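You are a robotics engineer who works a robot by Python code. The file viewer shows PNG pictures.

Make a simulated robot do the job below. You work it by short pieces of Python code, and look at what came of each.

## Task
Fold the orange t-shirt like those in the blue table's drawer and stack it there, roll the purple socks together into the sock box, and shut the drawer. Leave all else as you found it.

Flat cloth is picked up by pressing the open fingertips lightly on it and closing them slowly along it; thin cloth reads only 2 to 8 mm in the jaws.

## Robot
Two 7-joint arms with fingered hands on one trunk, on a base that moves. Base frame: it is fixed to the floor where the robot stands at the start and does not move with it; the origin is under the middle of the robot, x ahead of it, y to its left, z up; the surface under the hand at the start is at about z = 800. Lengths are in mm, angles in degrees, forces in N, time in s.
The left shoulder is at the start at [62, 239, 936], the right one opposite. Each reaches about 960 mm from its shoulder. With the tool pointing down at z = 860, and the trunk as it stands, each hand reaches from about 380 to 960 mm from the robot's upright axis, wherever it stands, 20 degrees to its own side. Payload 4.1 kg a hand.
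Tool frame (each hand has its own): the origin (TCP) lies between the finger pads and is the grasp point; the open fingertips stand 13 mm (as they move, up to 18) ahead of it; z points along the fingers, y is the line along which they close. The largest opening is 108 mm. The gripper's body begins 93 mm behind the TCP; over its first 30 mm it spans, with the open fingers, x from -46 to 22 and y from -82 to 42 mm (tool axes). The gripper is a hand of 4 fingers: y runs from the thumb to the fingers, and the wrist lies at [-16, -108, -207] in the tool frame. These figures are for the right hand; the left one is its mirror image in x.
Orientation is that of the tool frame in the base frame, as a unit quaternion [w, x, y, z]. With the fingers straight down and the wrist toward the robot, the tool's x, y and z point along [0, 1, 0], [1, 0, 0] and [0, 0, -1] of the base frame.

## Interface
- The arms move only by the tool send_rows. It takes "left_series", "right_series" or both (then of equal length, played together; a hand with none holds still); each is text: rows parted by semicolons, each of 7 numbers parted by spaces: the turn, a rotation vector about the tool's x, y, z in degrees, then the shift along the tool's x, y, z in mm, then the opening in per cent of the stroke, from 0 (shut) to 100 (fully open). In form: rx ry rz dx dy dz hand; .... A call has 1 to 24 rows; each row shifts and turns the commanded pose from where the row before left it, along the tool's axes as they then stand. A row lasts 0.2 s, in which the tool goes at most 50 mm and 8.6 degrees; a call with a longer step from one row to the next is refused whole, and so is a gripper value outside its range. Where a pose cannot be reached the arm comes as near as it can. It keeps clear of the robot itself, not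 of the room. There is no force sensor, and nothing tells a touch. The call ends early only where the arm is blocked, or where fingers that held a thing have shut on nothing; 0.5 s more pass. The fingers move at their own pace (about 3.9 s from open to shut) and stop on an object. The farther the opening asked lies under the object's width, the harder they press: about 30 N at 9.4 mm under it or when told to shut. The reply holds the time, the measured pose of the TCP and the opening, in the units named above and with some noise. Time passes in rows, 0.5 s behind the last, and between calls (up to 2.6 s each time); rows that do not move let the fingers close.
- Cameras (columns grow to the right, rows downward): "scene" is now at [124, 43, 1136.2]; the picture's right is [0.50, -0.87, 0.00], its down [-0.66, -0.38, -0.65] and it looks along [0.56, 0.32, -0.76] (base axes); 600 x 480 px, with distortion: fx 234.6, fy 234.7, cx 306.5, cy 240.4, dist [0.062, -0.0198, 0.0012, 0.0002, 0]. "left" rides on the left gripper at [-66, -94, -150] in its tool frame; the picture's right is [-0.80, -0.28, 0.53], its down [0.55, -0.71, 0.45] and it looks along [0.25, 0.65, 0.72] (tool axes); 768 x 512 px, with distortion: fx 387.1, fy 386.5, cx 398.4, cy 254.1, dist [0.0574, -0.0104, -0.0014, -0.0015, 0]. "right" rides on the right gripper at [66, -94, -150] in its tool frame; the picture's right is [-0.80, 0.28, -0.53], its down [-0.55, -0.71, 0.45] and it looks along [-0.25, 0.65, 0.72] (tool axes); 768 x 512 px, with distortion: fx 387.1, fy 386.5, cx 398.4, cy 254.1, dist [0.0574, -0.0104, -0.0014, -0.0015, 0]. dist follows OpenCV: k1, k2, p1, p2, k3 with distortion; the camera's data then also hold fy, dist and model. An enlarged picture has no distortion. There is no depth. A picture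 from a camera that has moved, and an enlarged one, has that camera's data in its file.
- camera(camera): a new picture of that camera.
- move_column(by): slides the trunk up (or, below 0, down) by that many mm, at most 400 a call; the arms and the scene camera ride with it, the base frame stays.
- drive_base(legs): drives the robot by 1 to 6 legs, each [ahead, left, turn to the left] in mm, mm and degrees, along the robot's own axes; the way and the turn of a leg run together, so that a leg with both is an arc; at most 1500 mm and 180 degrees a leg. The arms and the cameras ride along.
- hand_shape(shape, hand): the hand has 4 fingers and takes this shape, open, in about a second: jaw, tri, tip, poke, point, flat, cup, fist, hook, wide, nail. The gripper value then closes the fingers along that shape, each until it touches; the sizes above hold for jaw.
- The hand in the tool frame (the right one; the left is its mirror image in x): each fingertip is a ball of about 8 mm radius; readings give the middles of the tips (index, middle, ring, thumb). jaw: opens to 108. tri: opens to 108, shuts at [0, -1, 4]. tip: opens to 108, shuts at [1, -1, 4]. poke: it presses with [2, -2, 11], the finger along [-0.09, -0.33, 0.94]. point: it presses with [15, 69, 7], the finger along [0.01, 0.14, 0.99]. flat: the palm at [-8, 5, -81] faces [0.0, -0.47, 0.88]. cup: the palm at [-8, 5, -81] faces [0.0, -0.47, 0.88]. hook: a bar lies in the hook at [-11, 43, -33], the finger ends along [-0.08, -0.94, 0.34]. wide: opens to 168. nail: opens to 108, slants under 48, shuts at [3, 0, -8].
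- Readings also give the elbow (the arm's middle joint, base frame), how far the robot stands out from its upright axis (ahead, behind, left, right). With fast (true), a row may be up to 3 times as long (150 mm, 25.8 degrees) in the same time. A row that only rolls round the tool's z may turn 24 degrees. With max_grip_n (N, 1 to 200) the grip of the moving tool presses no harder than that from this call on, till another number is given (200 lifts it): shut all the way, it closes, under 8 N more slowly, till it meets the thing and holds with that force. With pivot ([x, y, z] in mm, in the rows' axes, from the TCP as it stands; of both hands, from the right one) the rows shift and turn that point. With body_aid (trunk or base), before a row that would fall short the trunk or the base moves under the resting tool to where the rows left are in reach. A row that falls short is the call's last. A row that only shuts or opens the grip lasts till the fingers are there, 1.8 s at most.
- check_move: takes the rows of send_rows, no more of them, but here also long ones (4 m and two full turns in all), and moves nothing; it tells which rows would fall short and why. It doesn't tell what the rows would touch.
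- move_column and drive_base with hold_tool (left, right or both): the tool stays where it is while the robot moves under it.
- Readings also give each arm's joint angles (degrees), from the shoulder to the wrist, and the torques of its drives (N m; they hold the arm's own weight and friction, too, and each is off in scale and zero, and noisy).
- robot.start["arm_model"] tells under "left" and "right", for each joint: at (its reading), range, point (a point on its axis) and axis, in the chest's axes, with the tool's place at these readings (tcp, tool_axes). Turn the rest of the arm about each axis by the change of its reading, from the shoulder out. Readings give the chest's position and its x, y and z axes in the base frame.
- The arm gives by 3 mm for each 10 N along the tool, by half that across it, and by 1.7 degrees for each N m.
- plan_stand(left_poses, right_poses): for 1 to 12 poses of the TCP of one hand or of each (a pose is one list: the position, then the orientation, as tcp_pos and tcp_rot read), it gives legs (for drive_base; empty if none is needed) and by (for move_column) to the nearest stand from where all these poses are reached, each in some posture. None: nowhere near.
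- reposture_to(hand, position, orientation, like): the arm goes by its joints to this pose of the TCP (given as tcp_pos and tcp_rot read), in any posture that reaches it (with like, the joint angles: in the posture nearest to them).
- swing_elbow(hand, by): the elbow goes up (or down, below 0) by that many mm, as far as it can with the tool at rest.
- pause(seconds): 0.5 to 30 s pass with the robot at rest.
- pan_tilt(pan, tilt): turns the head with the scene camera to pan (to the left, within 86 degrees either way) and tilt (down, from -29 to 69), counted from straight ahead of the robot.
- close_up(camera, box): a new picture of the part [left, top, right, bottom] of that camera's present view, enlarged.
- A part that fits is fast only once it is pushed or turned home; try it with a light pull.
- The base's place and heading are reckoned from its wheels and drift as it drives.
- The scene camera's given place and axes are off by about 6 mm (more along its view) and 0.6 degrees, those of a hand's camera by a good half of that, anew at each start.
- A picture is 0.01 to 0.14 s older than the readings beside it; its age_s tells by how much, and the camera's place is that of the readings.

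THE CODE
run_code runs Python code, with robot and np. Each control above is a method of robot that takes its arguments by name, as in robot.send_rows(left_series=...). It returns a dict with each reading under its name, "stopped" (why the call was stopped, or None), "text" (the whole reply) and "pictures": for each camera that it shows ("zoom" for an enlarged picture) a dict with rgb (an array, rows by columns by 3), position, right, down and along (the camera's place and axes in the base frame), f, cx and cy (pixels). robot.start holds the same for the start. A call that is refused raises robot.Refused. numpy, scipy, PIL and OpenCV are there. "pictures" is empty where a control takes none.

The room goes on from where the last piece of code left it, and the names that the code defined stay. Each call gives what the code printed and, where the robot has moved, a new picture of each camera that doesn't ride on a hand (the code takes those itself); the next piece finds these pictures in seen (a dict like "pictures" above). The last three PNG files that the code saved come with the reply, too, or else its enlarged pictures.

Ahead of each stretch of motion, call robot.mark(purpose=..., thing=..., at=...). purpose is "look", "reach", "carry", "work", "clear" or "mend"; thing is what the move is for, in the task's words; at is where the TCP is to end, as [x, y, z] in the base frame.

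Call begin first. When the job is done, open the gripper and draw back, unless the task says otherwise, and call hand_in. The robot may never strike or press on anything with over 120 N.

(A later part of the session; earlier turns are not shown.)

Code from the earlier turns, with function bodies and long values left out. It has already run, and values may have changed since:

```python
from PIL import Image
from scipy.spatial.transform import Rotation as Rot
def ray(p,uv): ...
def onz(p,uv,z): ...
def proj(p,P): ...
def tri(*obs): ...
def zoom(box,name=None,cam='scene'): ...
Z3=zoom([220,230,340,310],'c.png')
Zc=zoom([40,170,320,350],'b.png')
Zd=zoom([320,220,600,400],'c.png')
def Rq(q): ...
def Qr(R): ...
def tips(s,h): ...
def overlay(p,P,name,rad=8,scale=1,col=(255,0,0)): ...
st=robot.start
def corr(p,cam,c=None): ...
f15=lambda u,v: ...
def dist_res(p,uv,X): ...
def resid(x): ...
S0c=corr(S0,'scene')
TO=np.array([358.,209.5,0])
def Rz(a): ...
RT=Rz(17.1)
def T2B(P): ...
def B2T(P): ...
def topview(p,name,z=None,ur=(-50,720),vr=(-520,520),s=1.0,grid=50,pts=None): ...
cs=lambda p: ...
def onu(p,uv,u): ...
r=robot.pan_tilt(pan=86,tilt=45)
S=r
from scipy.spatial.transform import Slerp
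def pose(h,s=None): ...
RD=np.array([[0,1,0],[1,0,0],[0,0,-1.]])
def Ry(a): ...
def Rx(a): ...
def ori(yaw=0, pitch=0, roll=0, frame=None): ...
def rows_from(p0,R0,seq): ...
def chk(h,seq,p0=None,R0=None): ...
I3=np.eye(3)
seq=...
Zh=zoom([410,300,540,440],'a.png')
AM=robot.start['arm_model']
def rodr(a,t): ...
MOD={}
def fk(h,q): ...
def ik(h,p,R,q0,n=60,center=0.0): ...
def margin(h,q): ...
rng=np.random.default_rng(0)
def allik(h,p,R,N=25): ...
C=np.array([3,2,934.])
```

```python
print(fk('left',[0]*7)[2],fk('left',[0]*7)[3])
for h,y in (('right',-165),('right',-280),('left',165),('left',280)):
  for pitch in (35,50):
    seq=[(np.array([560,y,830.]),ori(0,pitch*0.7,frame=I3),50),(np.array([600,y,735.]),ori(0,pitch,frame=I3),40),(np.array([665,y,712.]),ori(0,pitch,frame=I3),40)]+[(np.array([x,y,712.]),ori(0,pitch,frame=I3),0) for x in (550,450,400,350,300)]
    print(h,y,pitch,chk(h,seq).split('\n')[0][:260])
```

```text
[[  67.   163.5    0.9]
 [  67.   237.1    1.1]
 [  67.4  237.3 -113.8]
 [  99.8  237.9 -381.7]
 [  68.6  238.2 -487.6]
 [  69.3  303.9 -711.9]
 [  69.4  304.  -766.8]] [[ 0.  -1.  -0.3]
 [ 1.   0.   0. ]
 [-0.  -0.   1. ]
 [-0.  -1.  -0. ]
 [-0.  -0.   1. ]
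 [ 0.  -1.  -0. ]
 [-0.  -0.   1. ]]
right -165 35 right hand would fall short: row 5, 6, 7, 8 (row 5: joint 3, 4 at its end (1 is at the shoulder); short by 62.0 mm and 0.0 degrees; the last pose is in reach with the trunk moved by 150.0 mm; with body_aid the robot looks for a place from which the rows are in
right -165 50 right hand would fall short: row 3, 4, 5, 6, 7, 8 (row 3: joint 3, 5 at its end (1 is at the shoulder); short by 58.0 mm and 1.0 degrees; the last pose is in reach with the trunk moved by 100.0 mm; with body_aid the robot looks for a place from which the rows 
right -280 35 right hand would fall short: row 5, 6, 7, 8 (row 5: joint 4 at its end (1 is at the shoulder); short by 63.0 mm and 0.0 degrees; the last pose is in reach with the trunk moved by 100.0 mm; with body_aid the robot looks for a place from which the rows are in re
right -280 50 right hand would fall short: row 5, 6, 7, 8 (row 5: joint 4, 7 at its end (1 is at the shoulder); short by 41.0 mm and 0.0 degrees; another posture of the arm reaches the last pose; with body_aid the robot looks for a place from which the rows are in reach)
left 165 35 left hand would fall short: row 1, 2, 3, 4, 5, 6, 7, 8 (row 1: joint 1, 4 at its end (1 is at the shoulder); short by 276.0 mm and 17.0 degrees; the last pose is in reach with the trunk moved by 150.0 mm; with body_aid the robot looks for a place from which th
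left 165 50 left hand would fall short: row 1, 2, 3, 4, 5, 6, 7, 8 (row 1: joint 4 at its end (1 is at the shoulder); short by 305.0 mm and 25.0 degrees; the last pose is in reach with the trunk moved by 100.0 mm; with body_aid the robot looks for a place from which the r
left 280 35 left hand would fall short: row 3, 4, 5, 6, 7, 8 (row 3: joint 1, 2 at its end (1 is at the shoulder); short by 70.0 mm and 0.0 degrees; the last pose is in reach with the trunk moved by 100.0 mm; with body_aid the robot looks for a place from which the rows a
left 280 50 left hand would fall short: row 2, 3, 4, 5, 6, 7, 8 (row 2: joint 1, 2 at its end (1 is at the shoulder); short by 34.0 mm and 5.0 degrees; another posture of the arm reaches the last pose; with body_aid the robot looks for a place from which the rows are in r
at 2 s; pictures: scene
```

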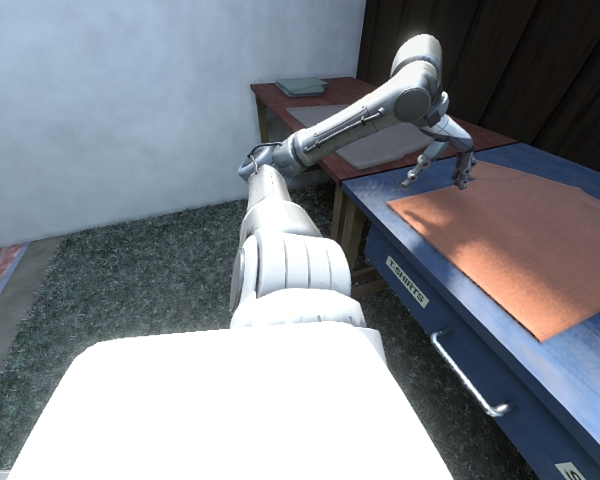

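```python
for up in (0,70,130):
 for y in (-165,-220):
  for pitch in (38,45):
    seq=[(np.array([660,y,800.-up*0.7]),ori(0,pitch*0.7,frame=I3),50),(np.array([690,y,725.-up]),ori(0,pitch,frame=I3),40),(np.array([760,y,712.-up]),ori(0,pitch,frame=I3),40)]+[(np.array([x,y,712.-up]),ori(0,pitch,frame=I3),0) for x in (650,550,500,450,400)]
    print(up,y,pitch,chk('right',seq).split('\n')[0][:140])
print(tri((cs(Z3),(189,195)),(cs(Zh),(213,108))),tri((cs(Z3),(458,246)),(cs(Zh),(420,354))))
print(B2T(tri((cs(Z3),(189,195)),(cs(Zh),(213,108)))[0]),B2T(tri((cs(Z3),(458,246)),(cs(Zh),(420,354)))[0]))
```

```text
0 -165 38 right hand would fall short: row 6, 7, 8 (row 6: joint 3, 4 at its end (1 is at the shoulder); short by 9.0 mm and 0.0 degrees; the last pos
0 -165 45 right hand would fall short: row 2, 3, 4, 7, 8 (row 2: joint 3, 5 at its end (1 is at the shoulder); short by 21.0 mm and 4.0 degrees; the l
0 -220 38 right hand would fall short: row 2, 3, 4, 5, 6, 7, 8 (row 2: joint 5 at its end (1 is at the shoulder); short by 22.0 mm and 4.0 degrees; th
0 -220 45 right hand would fall short: row 2, 3, 4, 5, 6, 7, 8 (row 2: joint 5 at its end (1 is at the shoulder); short by 49.0 mm and 9.0 degrees; th
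70 -165 38 right hand would fall short: row 2, 3, 4, 5, 7, 8 (row 2: joint 3, 5 at its end (1 is at the shoulder); short by 23.0 mm and 3.0 degrees; an
70 -165 45 right hand would fall short: row 2, 3, 4, 5, 6, 7, 8 (row 2: joint 3, 5 at its end (1 is at the shoulder); short by 56.0 mm and 7.0 degrees;
70 -220 38 right hand would fall short: row 2, 3, 4, 5, 6, 7, 8 (row 2: joint 5 at its end (1 is at the shoulder); short by 60.0 mm and 7.0 degrees; th
70 -220 45 right hand would fall short: row 2, 3, 4, 5, 6, 7, 8 (row 2: joint 5 at its end (1 is at the shoulder); short by 87.0 mm and 12.0 degrees; a
130 -165 38 right hand would fall short: row 2, 3, 4, 5, 7, 8 (row 2: joint 3, 5 at its end (1 is at the shoulder); short by 60.0 mm and 6.0 degrees; an
130 -165 45 right hand would fall short: row 2, 3, 4, 5, 6, 7, 8 (row 2: joint 3, 5 at its end (1 is at the shoulder); short by 89.0 mm and 10.0 degrees
130 -220 38 right hand would fall short: row 2, 3, 4, 5, 6, 7, 8 (row 2: joint 5 at its end (1 is at the shoulder); short by 96.0 mm and 10.0 degrees; a
130 -220 45 right hand would fall short: row 1, 2, 3, 4, 5, 6, 7, 8 (row 1: joint 5 at its end (1 is at the shoulder); short by 8.0 mm and 1.0 degrees; 
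(array([341.3, 266.9, 730. ]), [0.8, 0.8]) (array([374.1, 155. , 731.9]), [0.8, 0.8])
[  0.9  59.8 730. ] [ -0.6 -56.8 731.9]
at 2 s; pictures: scene
```

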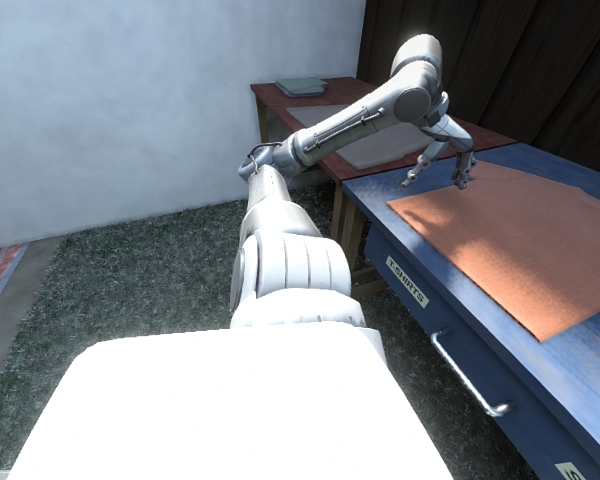

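```python
qr=np.array(S['right_joint angles'])
for up in (0,100):
 Cc=C+[0,0,up]
 for X in (700,780):
  q=np.array([19.5,29.5,-38.2,116,-36,-57,65.5])
  print('up',up,'X',X)
  for x,z in ((X-110,790),(X-70,730),(X,725),(X-150,725),(X-250,725),(X-330,725)):
    q,e,P=ik('right',np.array([x,-175,z])-Cc,ori(0,45,frame=I3),q,n=100,center=0.3)
    print('  ',x,q,round(e),P[3]+Cc,round(margin('right',q)))
    if z==790: qg=q.copy()
  print('   path',[ (fk('right',qr+(qg-qr)*t)[0]+Cc).round().tolist() for t in np.linspace(0,1,7)])
```

```text
up 0 X 700
   590 [ 18.3  19.  -28.7 137.2 -23.2 -76.7  37.3] 0 [ 224.4 -340.   595. ] 7
   630 [ 15.3  22.  -30.4 125.9 -26.6 -63.6  46.3] 0 [ 204.1 -360.6  593.6] 18
   700 [ 22.6  23.4 -29.8 113.8 -24.  -58.2  50.8] 0 [ 251.5 -364.   616.3] 30
   550 [  7.   23.9 -35.8 137.  -33.2 -67.6  47.2] 0 [ 145.6 -375.3  582.3] 7
   450 [ -5.6  30.4 -45.1 142.  -55.4 -65.3  60.4] 42 [  54.  -413.2  591.7] 2
   370 [-35.3  18.  -37.6 142.  -78.6 -36.1  66.6] 65 [-142.2 -320.8  620.1] 2
   path [[649.0, 80.0, 869.0], [537.0, 213.0, 858.0], [460.0, 246.0, 965.0], [486.0, 168.0, 1070.0], [572.0, 32.0, 1067.0], [624.0, -93.0, 951.0], [590.0, -175.0, 790.0]]
up 0 X 780
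   670 [ 26.5  25.  -29.1 124.2 -18.4 -70.5  46.1] 0 [ 275.5 -370.3  632.9] 20
   710 [ 24.1  23.5 -29.6 112.5 -23.  -58.1  50.8] 0 [ 261.  -363.4  621.3] 32
   780 [ 31.6  24.2 -30.4  98.6 -21.7 -51.4  55.7] 0 [ 305.4 -359.1  649.2] 45
   630 [ 16.1  25.6 -33.1 125.4 -27.5 -63.9  51.3] 0 [ 208.3 -381.4  603.3] 19
   530 [  4.7  23.9 -37.1 139.7 -35.1 -68.3  46.7] 0 [ 129.3 -375.3  579.3] 4
   450 [-13.1  17.7 -37.1 142.  -51.7 -54.   46.8] 41 [   3.6 -335.1  567.6] 2
   path [[649.0, 80.0, 869.0], [558.0, 204.0, 869.0], [505.0, 238.0, 971.0], [544.0, 168.0, 1067.0], [633.0, 40.0, 1062.0], [691.0, -85.0, 950.0], [670.0, -175.0, 790.0]]
up 100 X 700
   590 [  8.7  26.4 -36.  127.4 -34.4 -60.7  55. ] 0 [ 157.4 -389.7  690.8] 17
   630 [  8.1  24.  -34.4 113.9 -39.6 -49.1  61.9] 0 [ 153.8 -376.   684.3] 30
   700 [ 16.   22.6 -32.6 102.1 -37.2 -44.6  64. ] 0 [ 208.  -363.3  696. ] 42
   550 [ -2.1  25.2 -37.1 123.6 -46.1 -50.4  62.2] 0 [  81.3 -384.3  678.4] 20
   450 [-14.1  30.1 -43.5 133.2 -58.2 -52.2  68.2] 0 [  -4.1 -409.9  697.3] 11
   370 [-21.4  38.2 -52.2 137.9 -72.  -56.7  78.9] 0 [ -52.4 -450.1  735.5] 6
   path [[649.0, 80.0, 969.0], [566.0, 188.0, 927.0], [512.0, 225.0, 984.0], [536.0, 172.0, 1048.0], [600.0, 58.0, 1035.0], [632.0, -69.0, 933.0], [590.0, -175.0, 790.0]]
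up 100 X 780
   670 [ 18.3  27.5 -35.  115.3 -29.8 -57.   59.2] 0 [ 221.6 -390.9  713.2] 29
   710 [ 18.1  24.  -33.8 101.1 -36.4 -45.4  65.7] 0 [ 221.4 -370.2  704.1] 43
   780 [ 25.8  21.7 -32.2  86.9 -36.1 -39.   68.7] 0 [ 271.5 -349.2  722.2] 45
   630 [  8.5  25.5 -35.8 113.1 -40.6 -49.3  64.7] 0 [ 156.2 -384.3  688.2] 31
   530 [ -3.9  27.  -39.  125.8 -48.4 -51.7  64.3] 0 [  68.1 -394.8  682.7] 18
   450 [-14.1  30.1 -43.5 133.2 -58.2 -52.2  68.2] 0 [  -4.  -409.9  697.3] 11
   path [[649.0, 80.0, 969.0], [579.0, 187.0, 941.0], [544.0, 224.0, 1002.0], [582.0, 173.0, 1063.0], [657.0, 62.0, 1045.0], [699.0, -65.0, 940.0], [670.0, -175.0, 790.0]]
at 2 s; pictures: none, as the robot has not moved
```

```python
def brief(s):
    print('t',s['time'],'stopped',s['stopped'],'base',s['robot x, y, heading'],'inT',B2T([*s['robot x, y, heading'][:2],0])[:2],'chest z',s['chest position'][2])
    for h in ('left','right'):
        p,R=pose(h,s); print(' ',h,'T',B2T(p),'w',s[h+'_width'],'q',s[h+'_joint angles'],'elb',B2T(s[h+'_elbow']).round())
def leg_to(u,v,hd=0):
    x,y,a=S['robot x, y, heading']; tgt=T2B([u,v,0]); d=(Rz(a).T@(tgt-[x,y,0]))[:2]
    th=np.degrees(np.arctan2(RT[1,0],RT[0,0]))+hd-a; t=np.radians(th)
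    if abs(t)>1e-3:
        V=np.array([[np.sin(t),-(1-np.cos(t))],[1-np.cos(t),np.sin(t)]])/t; d=np.linalg.solve(V,d)
    return [float(d[0]),float(d[1]),float(th)]
robot.mark(purpose='reach',thing='drawer handle',at=T2B([-32,3,725]).round().tolist())
S=robot.move_column(by=100)
lg=leg_to(-735,180); print(lg)
S=robot.drive_base(legs=[lg]); brief(S)
S=robot.pan_tilt(pan=-5,tilt=42); print(S['text'])
```

```text
[-369.21111574743935, 227.85818200554695, 16.900000000000002]
t 6.1 stopped None base [-397.3, 170.1, 16.4] inT [-733.5  184.4] chest z 1034.4
  left T [-327.   720.8  958.1] w 107.6 q [-20.5, 74.7, 53.1, 132.4, 84.6, -90.3, 25.5] elb [-710.  796.  964.]
  right T [-79.3 255.  962.4] w 107.9 q [96.8, 28.1, -62.2, 80.0, -117.6, 91.1, -111.3] elb [-269.  -81. 1129.]
time: 8.2
left_tcp_pos: [-168.1, 802.9, 958.0]
left_tcp_rot: [-0.001, 0.6, 0.8, -0.001]
left_width: 107.6
left_shape: jaw
left_fingertips: [[-8.9, 60.5, 3.9], [9.2, 61.7, 4.0], [28.0, 62.1, -0.3], [7.4, -60.5, 1.9]]
left_joint angles: [-20.6, 74.5, 53.3, 132.3, 84.7, -90.4, 25.4]
left_joint torques: [3.57, 21.37, 6.18, -1.1, -1.25, 0.72, 0.11]
left_elbow: [-555.0, 761.0, 963.0]
right_tcp_pos: [205.7, 430.3, 963.1]
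right_tcp_rot: [0.002, 0.599, 0.801, -0.002]
right_width: 107.9
right_shape: jaw
right_fingertips: [[8.8, 61.0, 3.9], [-9.5, 61.3, 4.0], [-27.6, 61.6, 0.0], [-7.2, -60.5, 2.5]]
right_joint angles: [96.9, 28.1, -62.2, 80.1, -117.6, 91.1, -111.2]
right_joint torques: [25.38, 7.07, 8.89, -2.12, 0.15, -0.58, 0.02]
right_elbow: [125.0, 53.0, 1129.0]
trunk travel left (down, up): [-541.0, 399.0]
robot x, y, heading: [-397.1, 170.0, 16.4]
stands out: [730.0, 290.0, 690.0, 330.0]
chest position: [-394.4, 171.3, 1034.4]
chest axes: [[0.9598, 0.2808, -0.0032], [-0.2808, 0.9598, -0.0023], [0.0024, 0.0031, 1.0]]
head pan, tilt: [-5.0, 42.0]
at 8 s; pictures: scene
```

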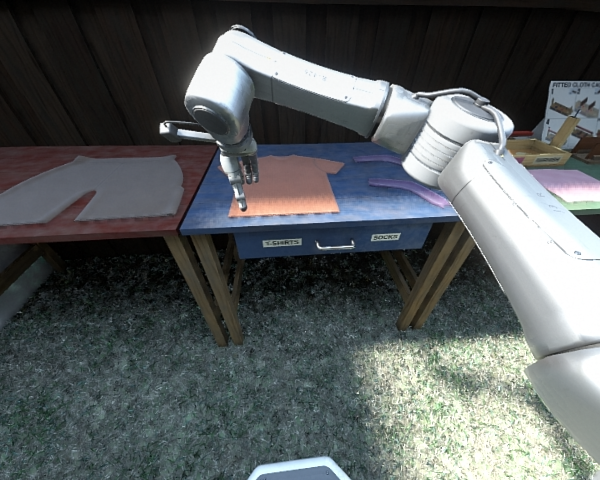

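```python
S1=seen['scene']; Y1=zoom([295,215,375,275],'a.png'); Y2=zoom([170,130,470,290],'b.png')
topview([cs(S1),cs(Y2)],'c.png',z=803)
```

```text
at 8 s; pictures: a.png, b.png, c.png
```

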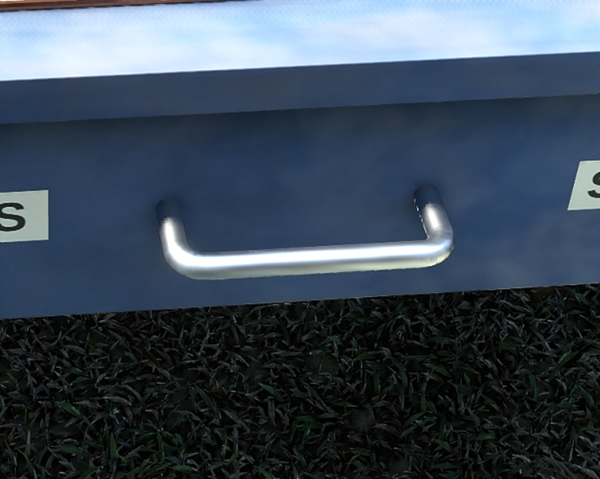

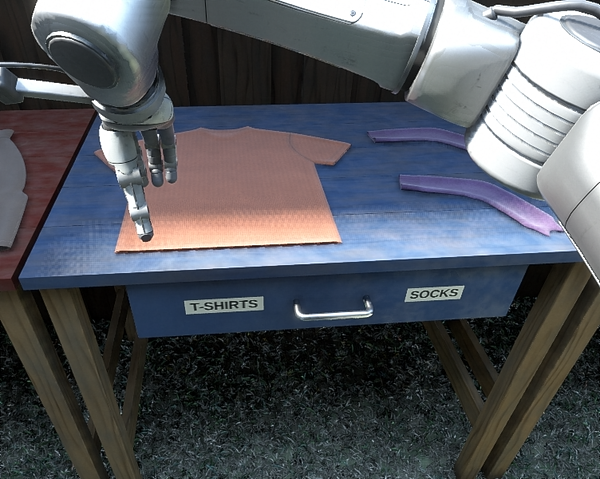

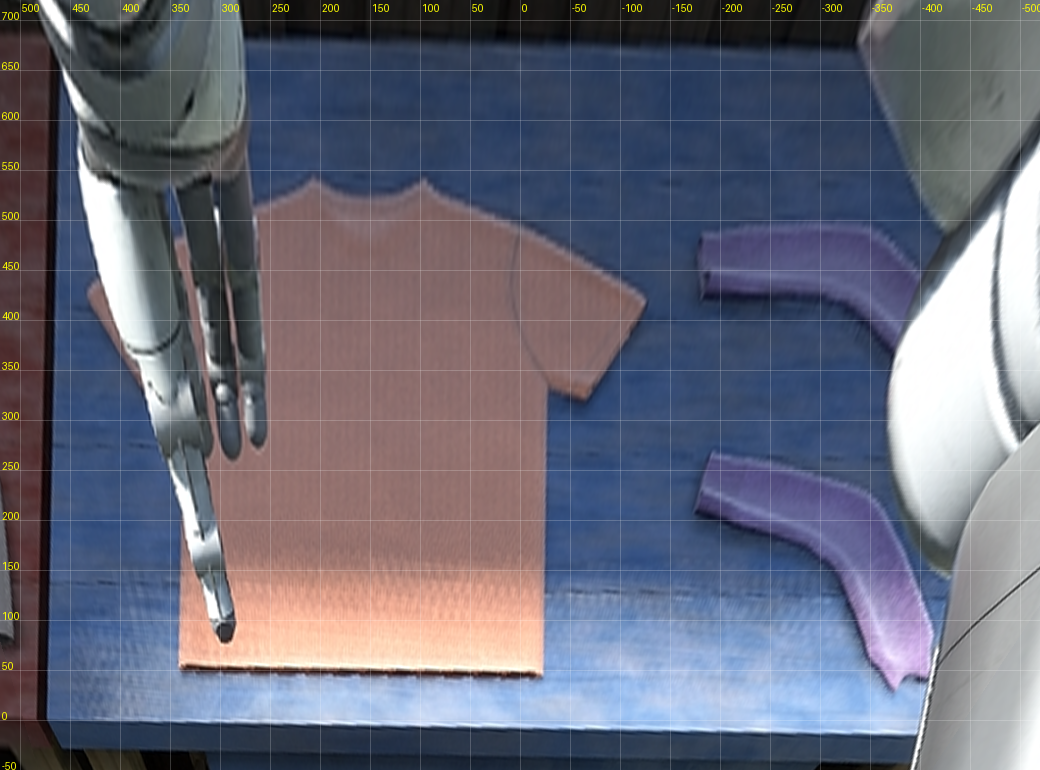

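```python
def picT(p):
    q=dict(p); q['position']=B2T(p['position'])
    for k in ('right','down','along'): q[k]=p[k]@RT
    return q
Z3T,ZhT,ZdT,ZcT=[picT(cs(z)) for z in (Z3,Zh,Zd,Zc)]
def refit(ref,meas):
    global TO,RT
    a=np.array(ref,float);b=np.array(meas,float); am,bm=a.mean(0),b.mean(0); H=(a-am).T@(b-bm)
    th=np.degrees(np.arctan2(H[0,1]-H[1,0],H[0,0]+H[1,1])); R=Rz(th); t=np.r_[bm,0]-R@np.r_[am,0]
    print('refit',round(th,2),t,'res',(np.c_[a,np.zeros(len(a))]@R.T+t)[:,:2].ravel()-b.ravel())
    TO=TO+RT@t; RT=RT@R
refit([(53,352),(52,-13),(548,223),(549,111),(430,-113),(275,-175)],[(53,341),(44,-23),(541,206),(540,96),(418,-126),(267,-191)])
Y1T=picT(cs(Y1));Y2T=picT(cs(Y2))
print(tri((Z3T,(189,195)),(Y1T,(168,210))),tri((Z3T,(458,246)),(Y1T,(426,196))))
print(tri((Z3T,(170,272)),(Y1T,(186,262))),tri((Z3T,(437,320)),(Y1T,(440,251))))
print(tri((ZdT,(252,244)),(Y2T,(505,316))),tri((ZcT,(248,231)),(Y2T,(139,338))))
print(onu(cs(Y1),[(310,66),(310,110)],3))
```

```text
refit -0.7 [-8.1 -9.8  0. ] res [-3.8  0.6 -0.3 -0.4  1.6  0.5  2.2 -1.5  2.5 -2.  -2.3  2.9]
(array([ 10.1,  65.2, 716.7]), [0.3, 0.3]) (array([ 10.7, -55. , 715.4]), [0.3, 0.3])
(array([-26.9,  61. , 716.5]), [1.7, 1.7]) (array([-24.6, -53.2, 713.3]), [0.1, 0.1])
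(array([  12.9, -327.6,  647.4]), [0.4, 0.4]) (array([ 14.1, 335.7, 651.1]), [0.9, 0.9])
[[  3.    8.9 800. ]
 [  3.    6.6 776.1]]
at 8 s; pictures: none, as the robot has not moved
```

```python
BAR=np.array([-26,4,715.]); RH=ori(0,50); zt=RH[:,2]
pre=T2B(BAR)-130*zt
def chest(s=None):
    s=S if s is None else s
    U,_,Vt=np.linalg.svd(np.array(s['chest axes']).T); return np.array(s['chest position']),U@Vt
def ikb(h,p,R,q0=None,center=0.3,n=100,s=None):
    c,A=chest(s); q0=S[h+'_joint angles'] if q0 is None else q0
    q,e,P=ik(h,A.T@(p-c),A.T@R,q0,n=n,center=center); return q,e,P@A.T+c
q,e,P=ikb('right',pre,RH,[8.7,26.4,-36,127.4,-34.4,-60.7,55]); print(q,e,B2T(pre))
robot.mark(purpose='reach',thing='drawer handle',at=T2B(BAR).round().tolist())
S=robot.reposture_to(hand='right',position=pre.tolist(),orientation=Qr(RH),like=q.tolist()); brief(S)
def cam(c,name=None):
    p=robot.camera(camera=c)['pictures'][c]
    if name: Image.fromarray(p['rgb']).save(name)
    return corr(p,c)
Rp=cam('right'); overlay(Rp,T2B([[-26,v,715] for v in (-45,-20,4,30,55)]+[[10,65,716],[10,-55,716]]),'a.png',rad=6)
```

```text
[  8.1  25.8 -34.3 124.3 -39.6 -54.   58.5] 8.831318973276802e-05 [-125.6    4.   798.6]
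t 12.7 stopped None base [-397.1, 170.0, 16.4] inT [-727.6  185.1] chest z 1035.3
  left T [-329.3  727.5  958.1] w 107.6 q [-20.6, 74.5, 53.0, 132.1, 84.5, -90.2, 25.1] elb [-712.  797.  964.]
  right T [-125.2    4.6  798.9] w 107.9 q [37.4, 55.7, -74.3, 125.7, -39.8, -78.3, 100.1] elb [-445. -334.  866.]
at 13 s; pictures: scene, a.png
```

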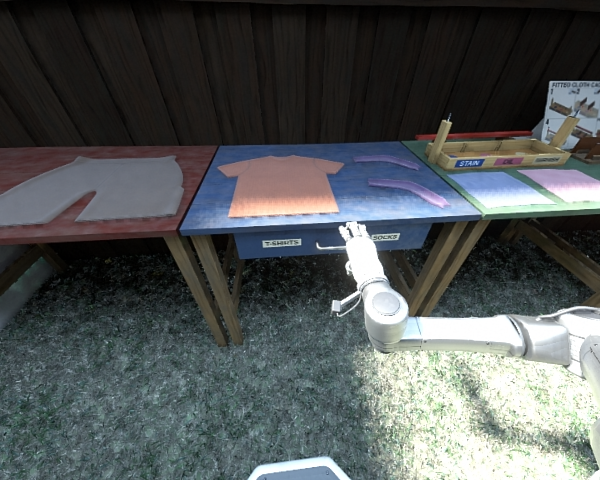

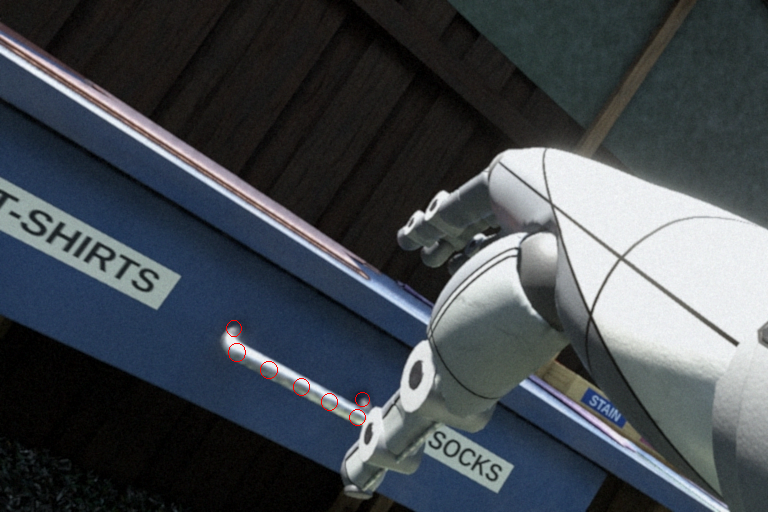

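```python
CMD={}
def cur(h): return CMD[h] if h in CMD else pose(h)
def lin(h,p1,R1,g,n,ease=True,start=None):
    p0,R0=cur(h) if start is None else start[:2]; sl=Slerp([0,1],Rot.from_matrix([R0,R1])); out=[]
    for i in range(1,n+1):
        t=i/n; s=(0.5*t+0.5*(3*t*t-2*t**3)) if ease else t
        out.append((p0+(np.array(p1)-p0)*s,sl(min(s,1)).as_matrix(),g))
    return out
def go(left=None,right=None,quiet=False,**kw):
    global S
    seqs={h:s for h,s in (('left',left),('right',right)) if s}
    N=max(len(s) for s in seqs.values())
    seqs={h:list(s)+[s[-1]]*(N-len(s)) for h,s in seqs.items()}
    nc=int(np.ceil(N/24)); cuts=[round(i*N/nc) for i in range(nc+1)]
    for a,b in zip(cuts[:-1],cuts[1:]):
        args={h+'_series':rows_from(*cur(h),s[a:b]) for h,s in seqs.items()}
        S=robot.send_rows(**args,**kw)
        for h,s in seqs.items(): CMD[h]=s[b-1][:2]
        if S['stopped']:
            print('STOPPED',S['text'][:600]); CMD.clear(); break
    for h in seqs:
        if h in CMD:
            p,R=pose(h); e=np.linalg.norm(p-CMD[h][0]); ea=np.degrees(Rot.from_matrix(R.T@CMD[h][1]).magnitude())
            if not quiet: print(' ',h,'off',(p-CMD[h][0])@RT,round(ea,1))
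    if not quiet: brief(S)
    return S
fin=T2B(BAR)+4*zt
seq=lin('right',fin,RH,25,14)
print(chk('right',seq+[(fin-RT[:,0]*d,RH,0) for d in (100,200,300)]))
go(right=seq+[(fin,RH,0)]); print(S['text'][:300]); print(S['right_fingertips'])
Rp=cam('right','a.png')
```

```text
every row is in reach
right fingertips at the last pose, as now bent (base frame): [[80.0, 131.0, 757.0], [86.0, 113.0, 757.0], [88.0, 95.0, 760.0], [7.0, 93.0, 664.0]]
  right off [ 0.6  0.5 -6.4] 0.6
t 17.9 stopped None base [-397.1, 170.0, 16.4] inT [-727.6  185.1] chest z 1034.4
  left T [-328.4  727.4  958.1] w 107.6 q [-20.6, 74.4, 53.4, 132.2, 84.7, -90.4, 25.1] elb [-713.  796.  963.]
  right T [-22.4   4.5 706. ] w 7.0 q [39.4, 47.5, -74.5, 98.4, -43.4, -63.0, 112.5] elb [-419. -292.  839.]
time: 17.9
left_tcp_pos: [-167.2, 802.9, 958.1]
left_tcp_rot: [-0.001, 0.6, 0.8, -0.001]
left_width: 107.6
left_shape: jaw
left_fingertips: [[-8.9, 60.5, 3.9], [9.2, 61.7, 4.0], [28.0, 62.1, -0.3], [7.4, -60.5, 1.9]]
left_joint angles: [-20.6, 74.4, 53.4, 132.2, 84.7, -90.4, 25.1]
left_joint torques
[[3.9, 6.8, 1.6], [-10.3, 7.1, 1.5], [-27.1, 10.7, 0.8], [2.5, -3.7, 1.4]]
at 18 s; pictures: scene, a.png
```

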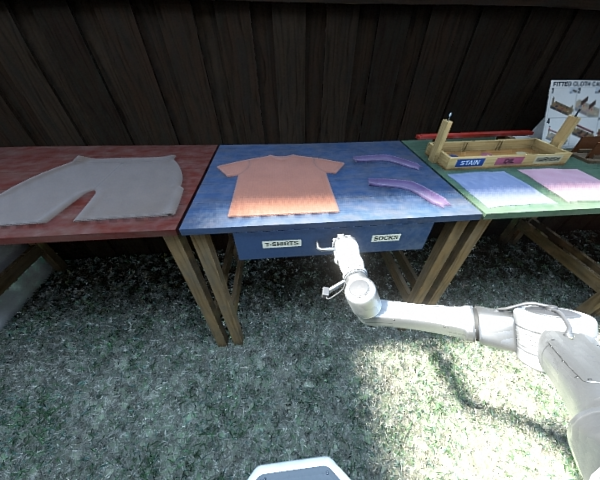

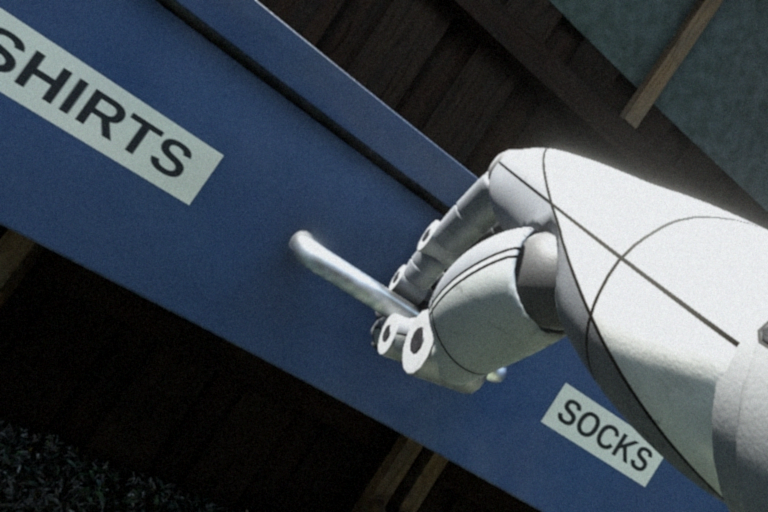

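```python
robot.mark(purpose='work',thing='drawer',at=T2B([-253,4,707]).round().tolist())
a=lin('right',T2B([-33,4,707.5]),RH,0,2)
b=lin('right',T2B([-253,4,707.5]),RH,0,12,start=a[-1])
go(right=a+b); print(S['right_fingertips'])
Rp=cam('right','a.png'); D1=zoom([190,190,470,340],'b.png')
```

```text
right off [ 1.1  0.2 -3. ] 0.3
t 21.2 stopped None base [-397.1, 170.0, 16.4] inT [-727.6  185.1] chest z 1034.2
  left T [-328.8  727.2  958. ] w 107.6 q [-20.6, 74.5, 53.2, 132.1, 84.6, -90.3, 25.2] elb [-712.  797.  963.]
  right T [-251.9    4.2  704.5] w 2.0 q [21.2, 53.6, -83.0, 126.4, -61.6, -83.8, 104.8] elb [-529. -338.  806.]
[[7.0, 6.5, 3.4], [-9.0, 3.8, 0.9], [-27.5, 6.8, -0.9], [1.7, -2.8, 0.6]]
at 21 s; pictures: scene, a.png, b.png
```

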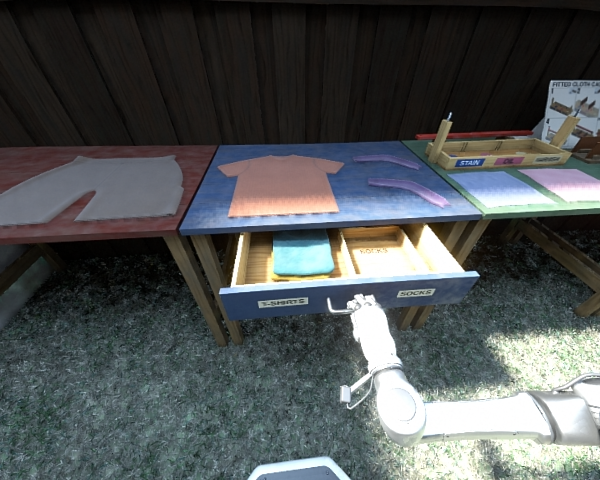

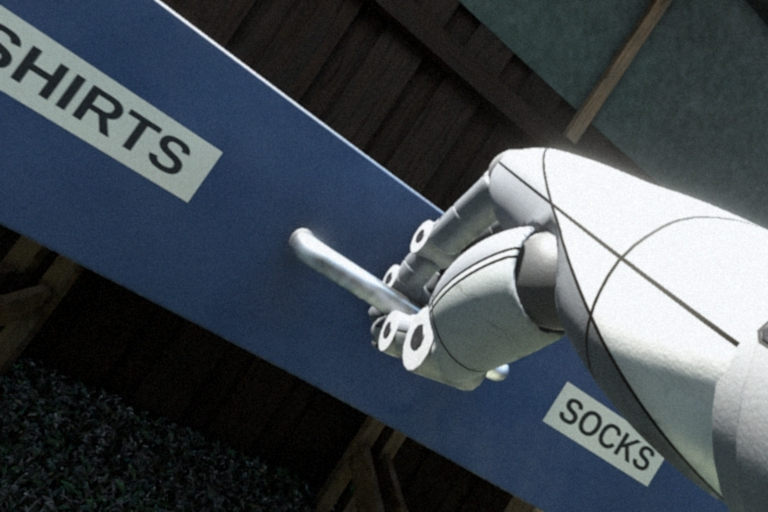

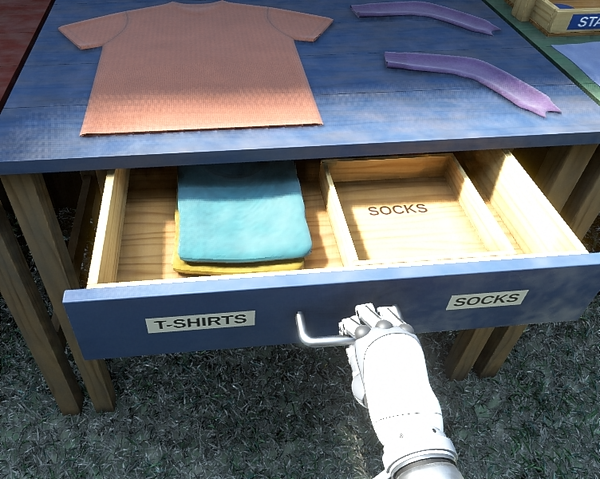

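```python
D2=zoom([260,220,350,290],'a.png'); D3=zoom([325,215,445,290],'b.png')
topview([cs(D1),cs(D2)],'c.png',z=700,ur=(-260,160),vr=(-360,360),s=1.6)
```

```text
at 21 s; pictures: a.png, b.png, c.png
```

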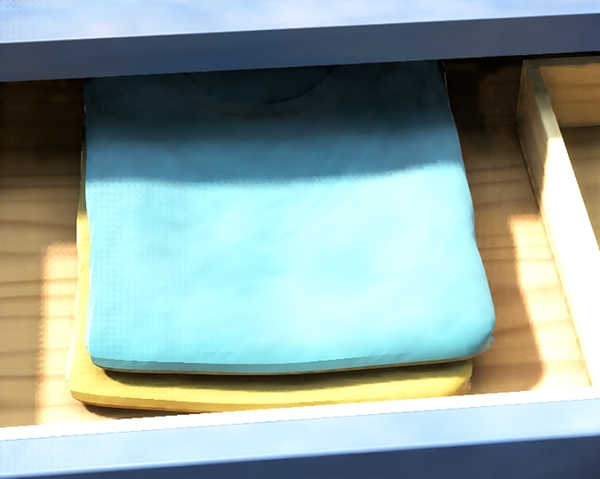

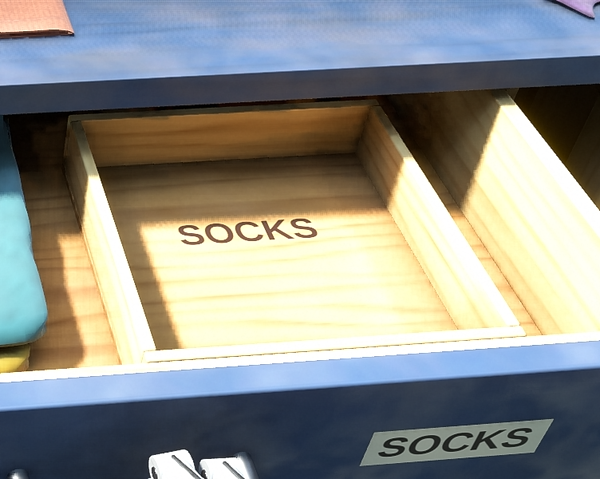

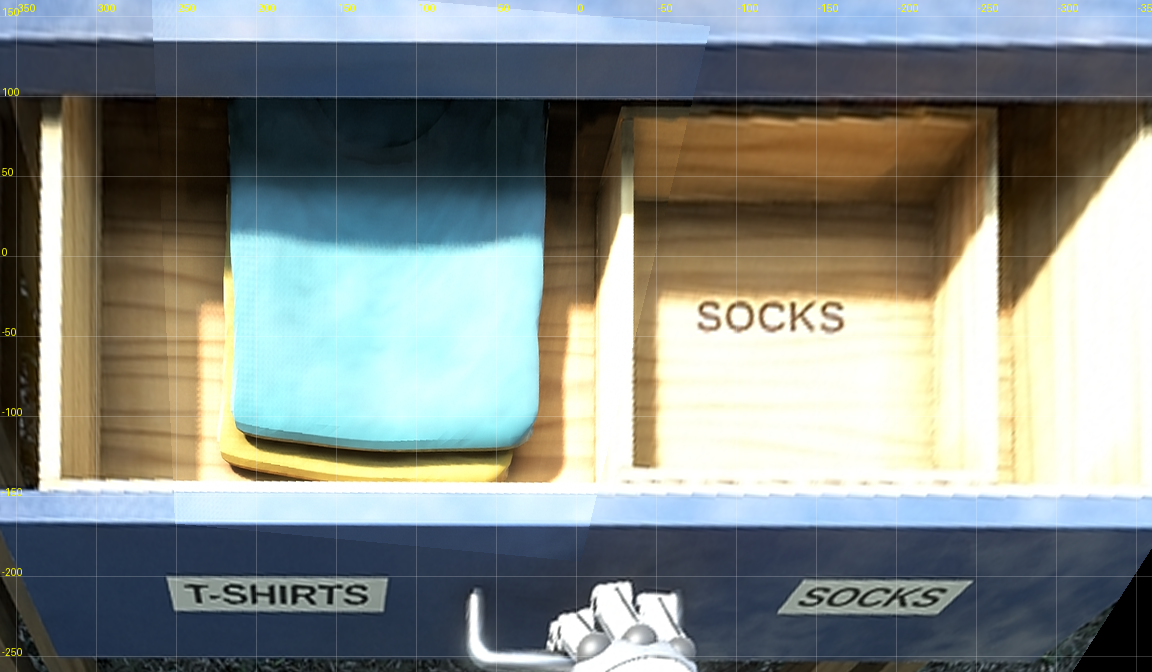

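```python
def test(h,u0,v0,cz,P,yaw,pitch=0,roll=0,q0=None):
    q0=[60,60,-60,100,70,-70,30] if q0 is None else q0
    q,e,J=ik(h,np.array(P,float)-[u0+3,v0,cz],ori(yaw,pitch,roll,frame=I3),q0,n=150,center=0.3)
    return q,e,J+[u0+3,v0,cz]
for u0 in (-440,-330):
  for cz in (1034,):
    print(u0,cz)
    for h,P,yaw in [('right',(425,-95,812),60),('right',(425,245,830),60),('right',(425,245,830),90),('left',(75,5,812),-90),('left',(75,5,812),-60),('left',(75,150,830),-90),('right',(515,95,815),30),('right',(515,95,815),60),('right',(515,95,815),90),('right',(70,95,830),30),('right',(70,95,830),90)]:
        q,e,J=test(h,u0,170,cz,P,yaw); print('  ',h,P,yaw,q,round(e),round(margin(h,q)),J[3])
N1=zoom([250,145,310,180],'a.png')
print(B2T(onz(cs(D3),[(70,120),(378,102),(520,332),(148,358)],715)))
```

```text
-440 1034
   right (425, -95, 812) 60 [ 78.4  31.1 -41.5  27.7  90.3 -74.8 -54.9] 19 26 [  25.1 -150.3 1023. ]
   right (425, 245, 830) 60 [ 91.2   2.7 -55.   15.2  92.6 -60.7 -36.5] 38 13 [  15.4   58.4 1045.3]
   right (425, 245, 830) 90 [ 87.4   6.5 -44.2  24.   90.5 -75.9 -61.2] 81 22 [  24.6   24.7 1033.4]
   left (75, 5, 812) -90 [ 77.2  25.6 -68.6 108.1  77.8 -58.1   6.6] 0 36 [ 27.5 450.  990.5]
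   left (75, 5, 812) -60 [ 79.7  26.4 -76.6 115.5  53.4 -62.7  51.5] 0 28 [  29.6  449.3 1004. ]
   left (75, 150, 830) -90 [ 70.7  45.6 -62.  122.1  86.4 -60.1  -1.8] 0 22 [ -14.1  583.7 1000.2]
   right (515, 95, 815) 30 [ 87.8   8.6 -68.1  10.   93.8 -50.9 -16.1] 68 8 [  26.2   16.1 1027.7]
   right (515, 95, 815) 60 [ 87.5  10.8 -49.6  10.   92.8 -64.2 -51.9] 103 8 [  30.    -0.3 1039.2]
   right (515, 95, 815) 90 [ 84.1  16.3 -43.2  22.8  90.6 -78.8 -72.1] 135 21 [  34.5  -44.  1029.9]
   right (70, 95, 830) 30 [ 73.8  59.3 -77.8 141.7  45.3 -71.2  76. ] 0 2 [ -54.6 -313.3 1043. ]
   right (70, 95, 830) 90 [ 64.1  57.5 -55.7 126.9  93.6 -61.6 -11. ] 0 17 [ -64.6 -320.3  999.9]
-330 1034
   right (425, -95, 812) 60 [ 63.6  53.2 -48.1  78.4  94.7 -66.8 -28.4] 0 48 [  58.7 -301.6  987.3]
   right (425, 245, 830) 60 [ 79.   23.4 -60.9  71.6  77.9 -60.4   0.9] 0 46 [ 140.9  -96.5 1000.2]
   right (425, 245, 830) 90 [ 83.1  14.5 -51.4  47.2  96.1 -74.5 -46.8] 0 37 [ 142.5  -32.7 1015.7]
   left (75, 5, 812) -90 [ 77.7  26.2 -74.1 126.   64.6 -58.9  27.9] 0 18 [137.4 452.5 991.6]
   left (75, 5, 812) -60 [ 84.1  24.9 -83.9 131.   44.7 -68.4  71.7] 0 13 [ 143.6  431.3 1026.3]
   left (75, 150, 830) -90 [ 68.2  47.5 -64.1 141.4  73.9 -61.2  17.4] 0 3 [ 85.6 598.6 989.2]
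   right (515, 95, 815) 30 [ 75.9  30.  -61.2  63.8  66.6 -58.4  19. ] 0 53 [ 133.  -144.7  993.8]
   right (515, 95, 815) 60 [ 79.   22.3 -47.8  41.5  85.3 -67.  -32.9] 0 40 [ 141.9  -91.9 1005.5]
   right (515, 95, 815) 90 [ 90.1  11.4 -39.    6.9  91.3 -82.4 -79.9] 41 5 [ 140.6   -2.1 1062.9]
   right (70, 95, 830) 30 [  41.5   26.6  -40.6  142.    41.1 -113.    51.6] 79 2 [  25.4 -189.5  794.6]
   right (70, 95, 830) 90 [  34.2   21.7  -15.6  142.    80.4 -113.    -2.3] 17 2 [  -7.1 -179.   758.6]
[[  69.3  -23.   715. ]
 [  70.  -251.8  715. ]
 [-151.3 -248.8  715. ]
 [-150.3  -23.5  715. ]]
at 21 s; pictures: a.png
```

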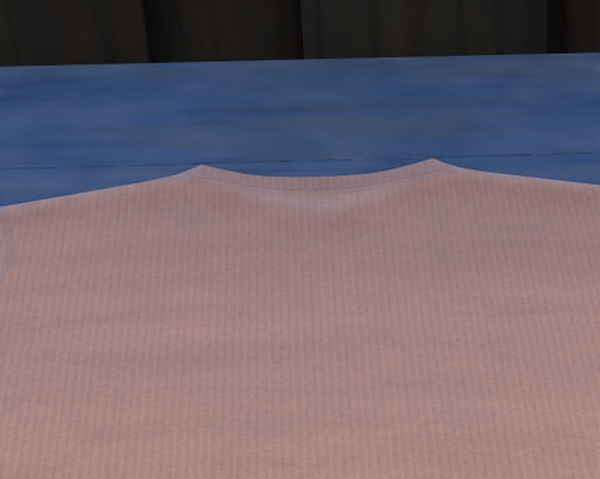

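```python
robot.mark(purpose='work',thing='drawer',at=T2B([-123,4,707]).round().tolist())
pp=T2B([-123,4,706.5])
go(right=lin('right',pp,RH,0,8))
robot.mark(purpose='clear',thing='drawer handle',at=T2B([-200,30,880]).round().tolist())
go(right=[(pp,RH,32)]); print(S['right_fingertips'])
a=lin('right',pp-45*zt,RH,36,3,ease=False)
b=lin('right',T2B([-200,30,900]),ori(20,15),45,7,start=a[-1])
print(chk('right',a+b))
go(right=a+b); print(S['right_width'],S['right_fingertips'])
```

```text
right off [ 0.2  0.  -2.2] 0.4
t 23.3 stopped None base [-397.1, 170.0, 16.4] inT [-727.6  185.1] chest z 1034.6
  left T [-328.8  727.3  957.9] w 107.6 q [-20.6, 74.5, 53.1, 132.1, 84.6, -90.2, 25.1] elb [-712.  797.  963.]
  right T [-122.8    4.   704.3] w 0.9 q [32.1, 51.4, -77.5, 112.7, -49.4, -73.2, 109.8] elb [-464. -320.  827.]
  right off [-0.6 -0.3  0. ] 0.4
t 25.0 stopped None base [-397.1, 170.0, 16.4] inT [-727.6  185.1] chest z 1034.7
  left T [-329.3  727.5  957.9] w 107.6 q [-20.6, 74.5, 53.0, 132.1, 84.5, -90.2, 25.1] elb [-712.  797.  963.]
  right T [-123.6    3.7  706.5] w 34.8 q [32.1, 51.5, -77.4, 113.1, -49.0, -73.4, 109.5] elb [-464. -320.  828.]
[[8.4, 24.1, 4.2], [-8.8, 24.9, 4.2], [-27.1, 25.1, 0.4], [-1.8, -25.5, 3.0]]
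every row is in reach
right fingertips at the last pose, as now bent (base frame): [[166.0, 192.0, 902.0], [178.0, 178.0, 902.0], [188.0, 163.0, 906.0], [134.0, 154.0, 890.0]]
  right off [ 2.  -0.1  0.1] 0.5
t 28.7 stopped None base [-397.1, 170.0, 16.4] inT [-727.6  185.1] chest z 1034.8
  left T [-329.   727.4  958. ] w 107.6 q [-20.6, 74.6, 53.0, 132.1, 84.6, -90.2, 25.2] elb [-712.  797.  964.]
  right T [-198.    29.9  900.1] w 48.1 q [128.0, 71.1, -146.9, 143.9, 5.2, -42.4, 124.1] elb [-437. -294. 1278.]
48.1 [[9.0, 31.9, 3.5], [-8.8, 32.1, 4.2], [-27.7, 31.5, 0.2], [-2.9, -32.3, 3.4]]
at 29 s; pictures: scene
```

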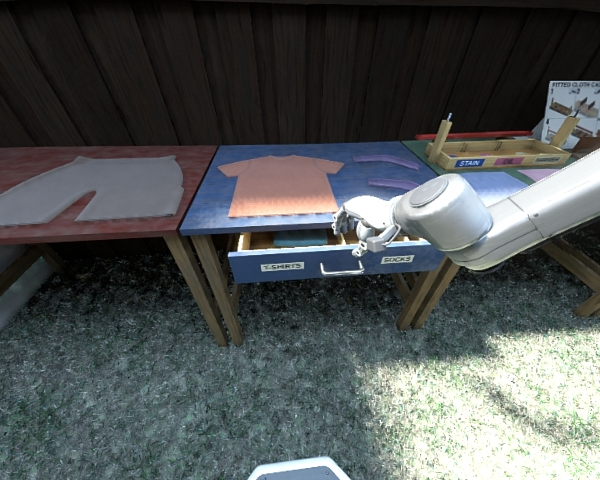

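```python
PS=[('left',(405,410,812),-58),('left',(405,120,830),-75),('right',(78,320,812),90),('right',(78,205,830),90),('right',(505,100,818),30),('right',(505,100,818),60),('right',(85,100,835),60),('right',(85,100,835),30),('right',(295,100,1000),60)]
for u0,cz in ((-365,1034),(-365,1090),(-365,1140),(-395,1070)):
    print(u0,cz,[(round(test(h,u0,170,cz,P,y)[1]),round(margin(h,test(h,u0,170,cz,P,y)[0]))) for h,P,y in PS])
```

```text
-365 1034 [(0, 49), (0, 44), (0, 22), (0, 10), (0, 48), (15, 13), (14, 2), (37, 2), (0, 42)]
-365 1090 [(0, 52), (0, 42), (0, 24), (0, 12), (0, 45), (20, 13), (2, 2), (17, 2), (0, 39)]
-365 1140 [(0, 54), (0, 39), (0, 27), (0, 14), (0, 41), (29, 12), (0, 3), (0, 2), (0, 37)]
-395 1070 [(0, 48), (0, 36), (0, 28), (0, 16), (4, 16), (50, 10), (0, 3), (1, 2), (0, 47)]
at 29 s; pictures: none, as the robot has not moved
```

```python
robot.mark(purpose='reach',thing='orange t-shirt',at=T2B([78,320,812]).round().tolist())
S=robot.move_column(by=55)
lg=leg_to(-378,170); print(lg)
S=robot.drive_base(legs=[lg]); CMD.clear()
S=robot.pan_tilt(pan=0,tilt=45); brief(S); print(S['stands out'])
S2=cam('scene'); F1=zoom([150,90,450,330],'b.png')
topview([S2,cs(F1)],'a.png',z=803)
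```

```text
[349.5645972907136, -15.130283847661005, -0.0041092586670679054]
t 33.6 stopped None base [-51.8, 254.9, 16.5] inT [-372.3  169.1] chest z 1089.3
  left T [  22.6  712.2 1012.9] w 107.6 q [-20.7, 74.5, 53.2, 132.1, 84.6, -90.2, 25.1] elb [-361.  780. 1018.]
  right T [154.8  14.9 955.1] w 48.1 q [128.1, 71.1, -146.9, 144.0, 5.2, -42.6, 124.2] elb [ -83. -310. 1333.]
[590.0, 290.0, 680.0, 560.0]
at 34 s; pictures: scene, b.png, a.png
```

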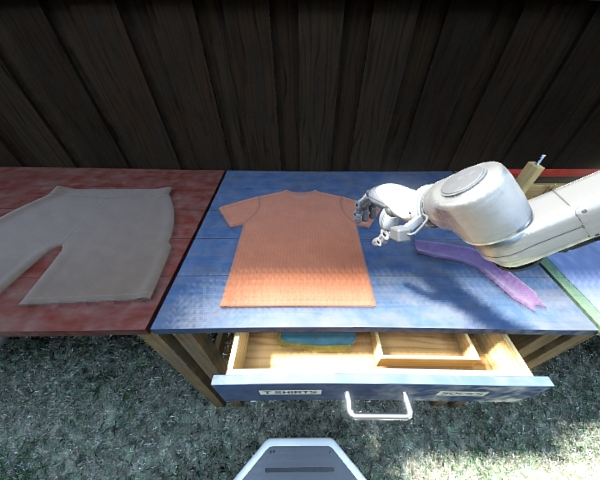

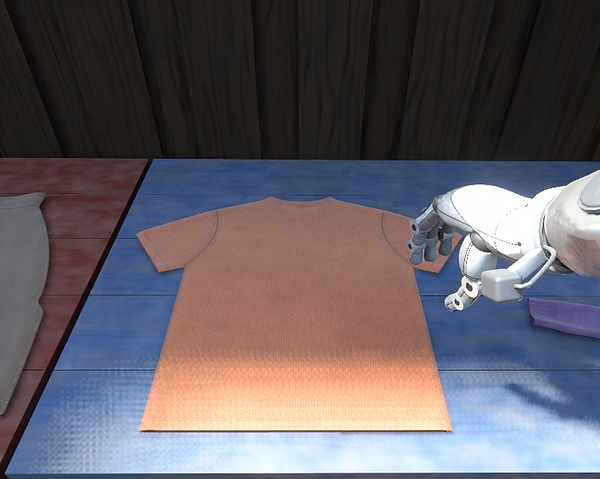

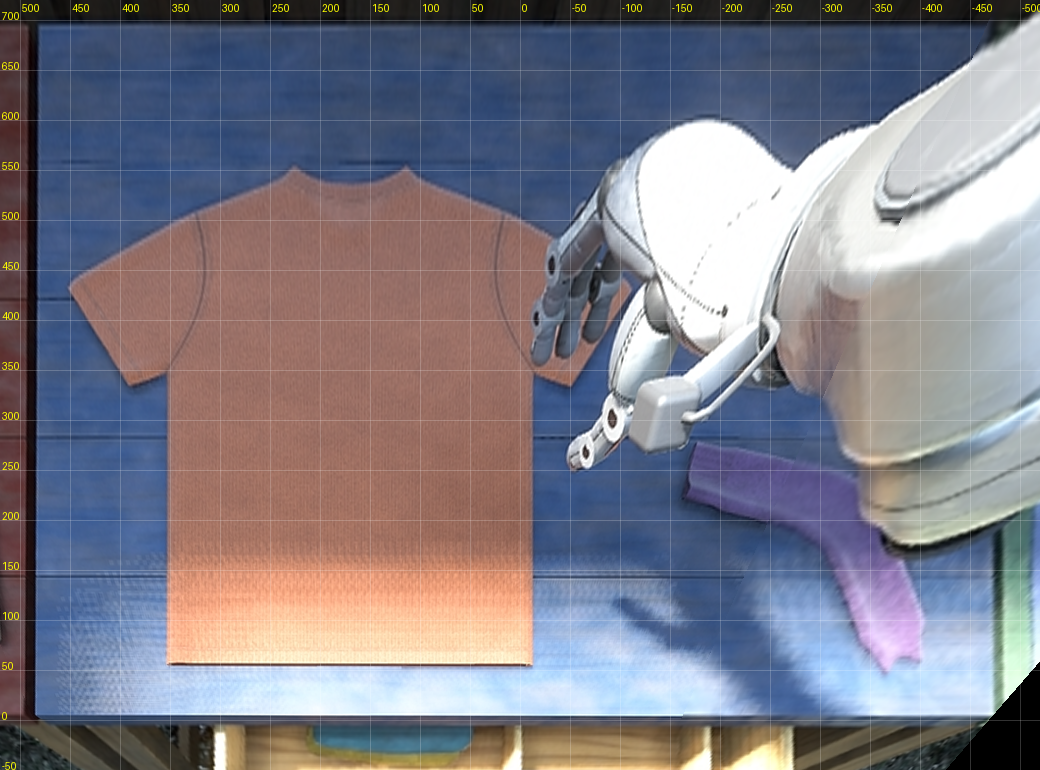

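```python
def chk2(left=None,right=None,step=1):
    a={}
    for h,s in (('left',left),('right',right)):
        if s:
            ss=s[step-1::step] if (len(s)%step==0) else s[step-1::step]+[s[-1]]
            a[h+'_series']=rows_from(*cur(h),ss)
    return '\n'.join(l for l in robot.check_move(**a)['text'].split('\n') if 'fingertips' not in l)
PCT=lambda w:w/1.08
yl=-84
gL=np.array([418,404.,0]); gR=np.array([80,318.,0])
RL=ori(yl,1); RR=ori(90,1)
aL=lin('left',T2B(gL+[0,0,850]),RL,PCT(44),16); aR=lin('right',T2B(gR+[0,0,850]),RR,PCT(40),16)
eL=[(T2B([418,383,812]),RL,0),(T2B([418,262,910]),RL,0),(T2B([418,145,828]),RL,0)]
eR=[(T2B([80,298,812]),RR,0),(T2B([80,262,845]),ori(90,15),0),(T2B([80,225,828]),ori(90,30),0)]
print(chk2(aL+eL,aR+eR))
for h,e in (('left',eL),('right',eR)):
    q=[60,60,-60,100,70,-70,30]
    for p,R,g in e:
        q,er,J=ikb(h,p,R,q); print(h,q,round(er),B2T(J[3]),B2T(J[5]))
```

```text
every row is in reach
left [ 71.7  32.  -42.4  39.2  97.7 -82.1 -69.8] 0 [  79.   503.3 1035.6] [ 422.5  495.9 1017. ]
left [ 79.5  28.8 -45.7  48.6  98.3 -80.8 -52.6] 0 [  93.1  466.9 1077.9] [ 422.5  374.9 1115. ]
left [ 80.2  11.8 -44.6  32.7  90.9 -73.1 -56.4] 0 [  93.4  356.9 1050.1] [ 422.5  257.9 1033. ]
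right [ 67.4  28.7 -71.6 120.4  64.5 -58.4  13.8] 0 [  70.4 -154.9  985.2] [  96.2  186.1 1017. ]
right [ 59.6  38.8 -65.4 128.2  65.3 -47.4   8.1] 0 [  36.2 -230.7  967.4] [  96.2  103.9 1016.8]
right [ 44.   44.5 -57.  129.7  73.4 -35.7 -11. ] 0 [ -33.  -287.8  909.4] [ 96.2  27.8 953. ]
at 34 s; pictures: scene
```

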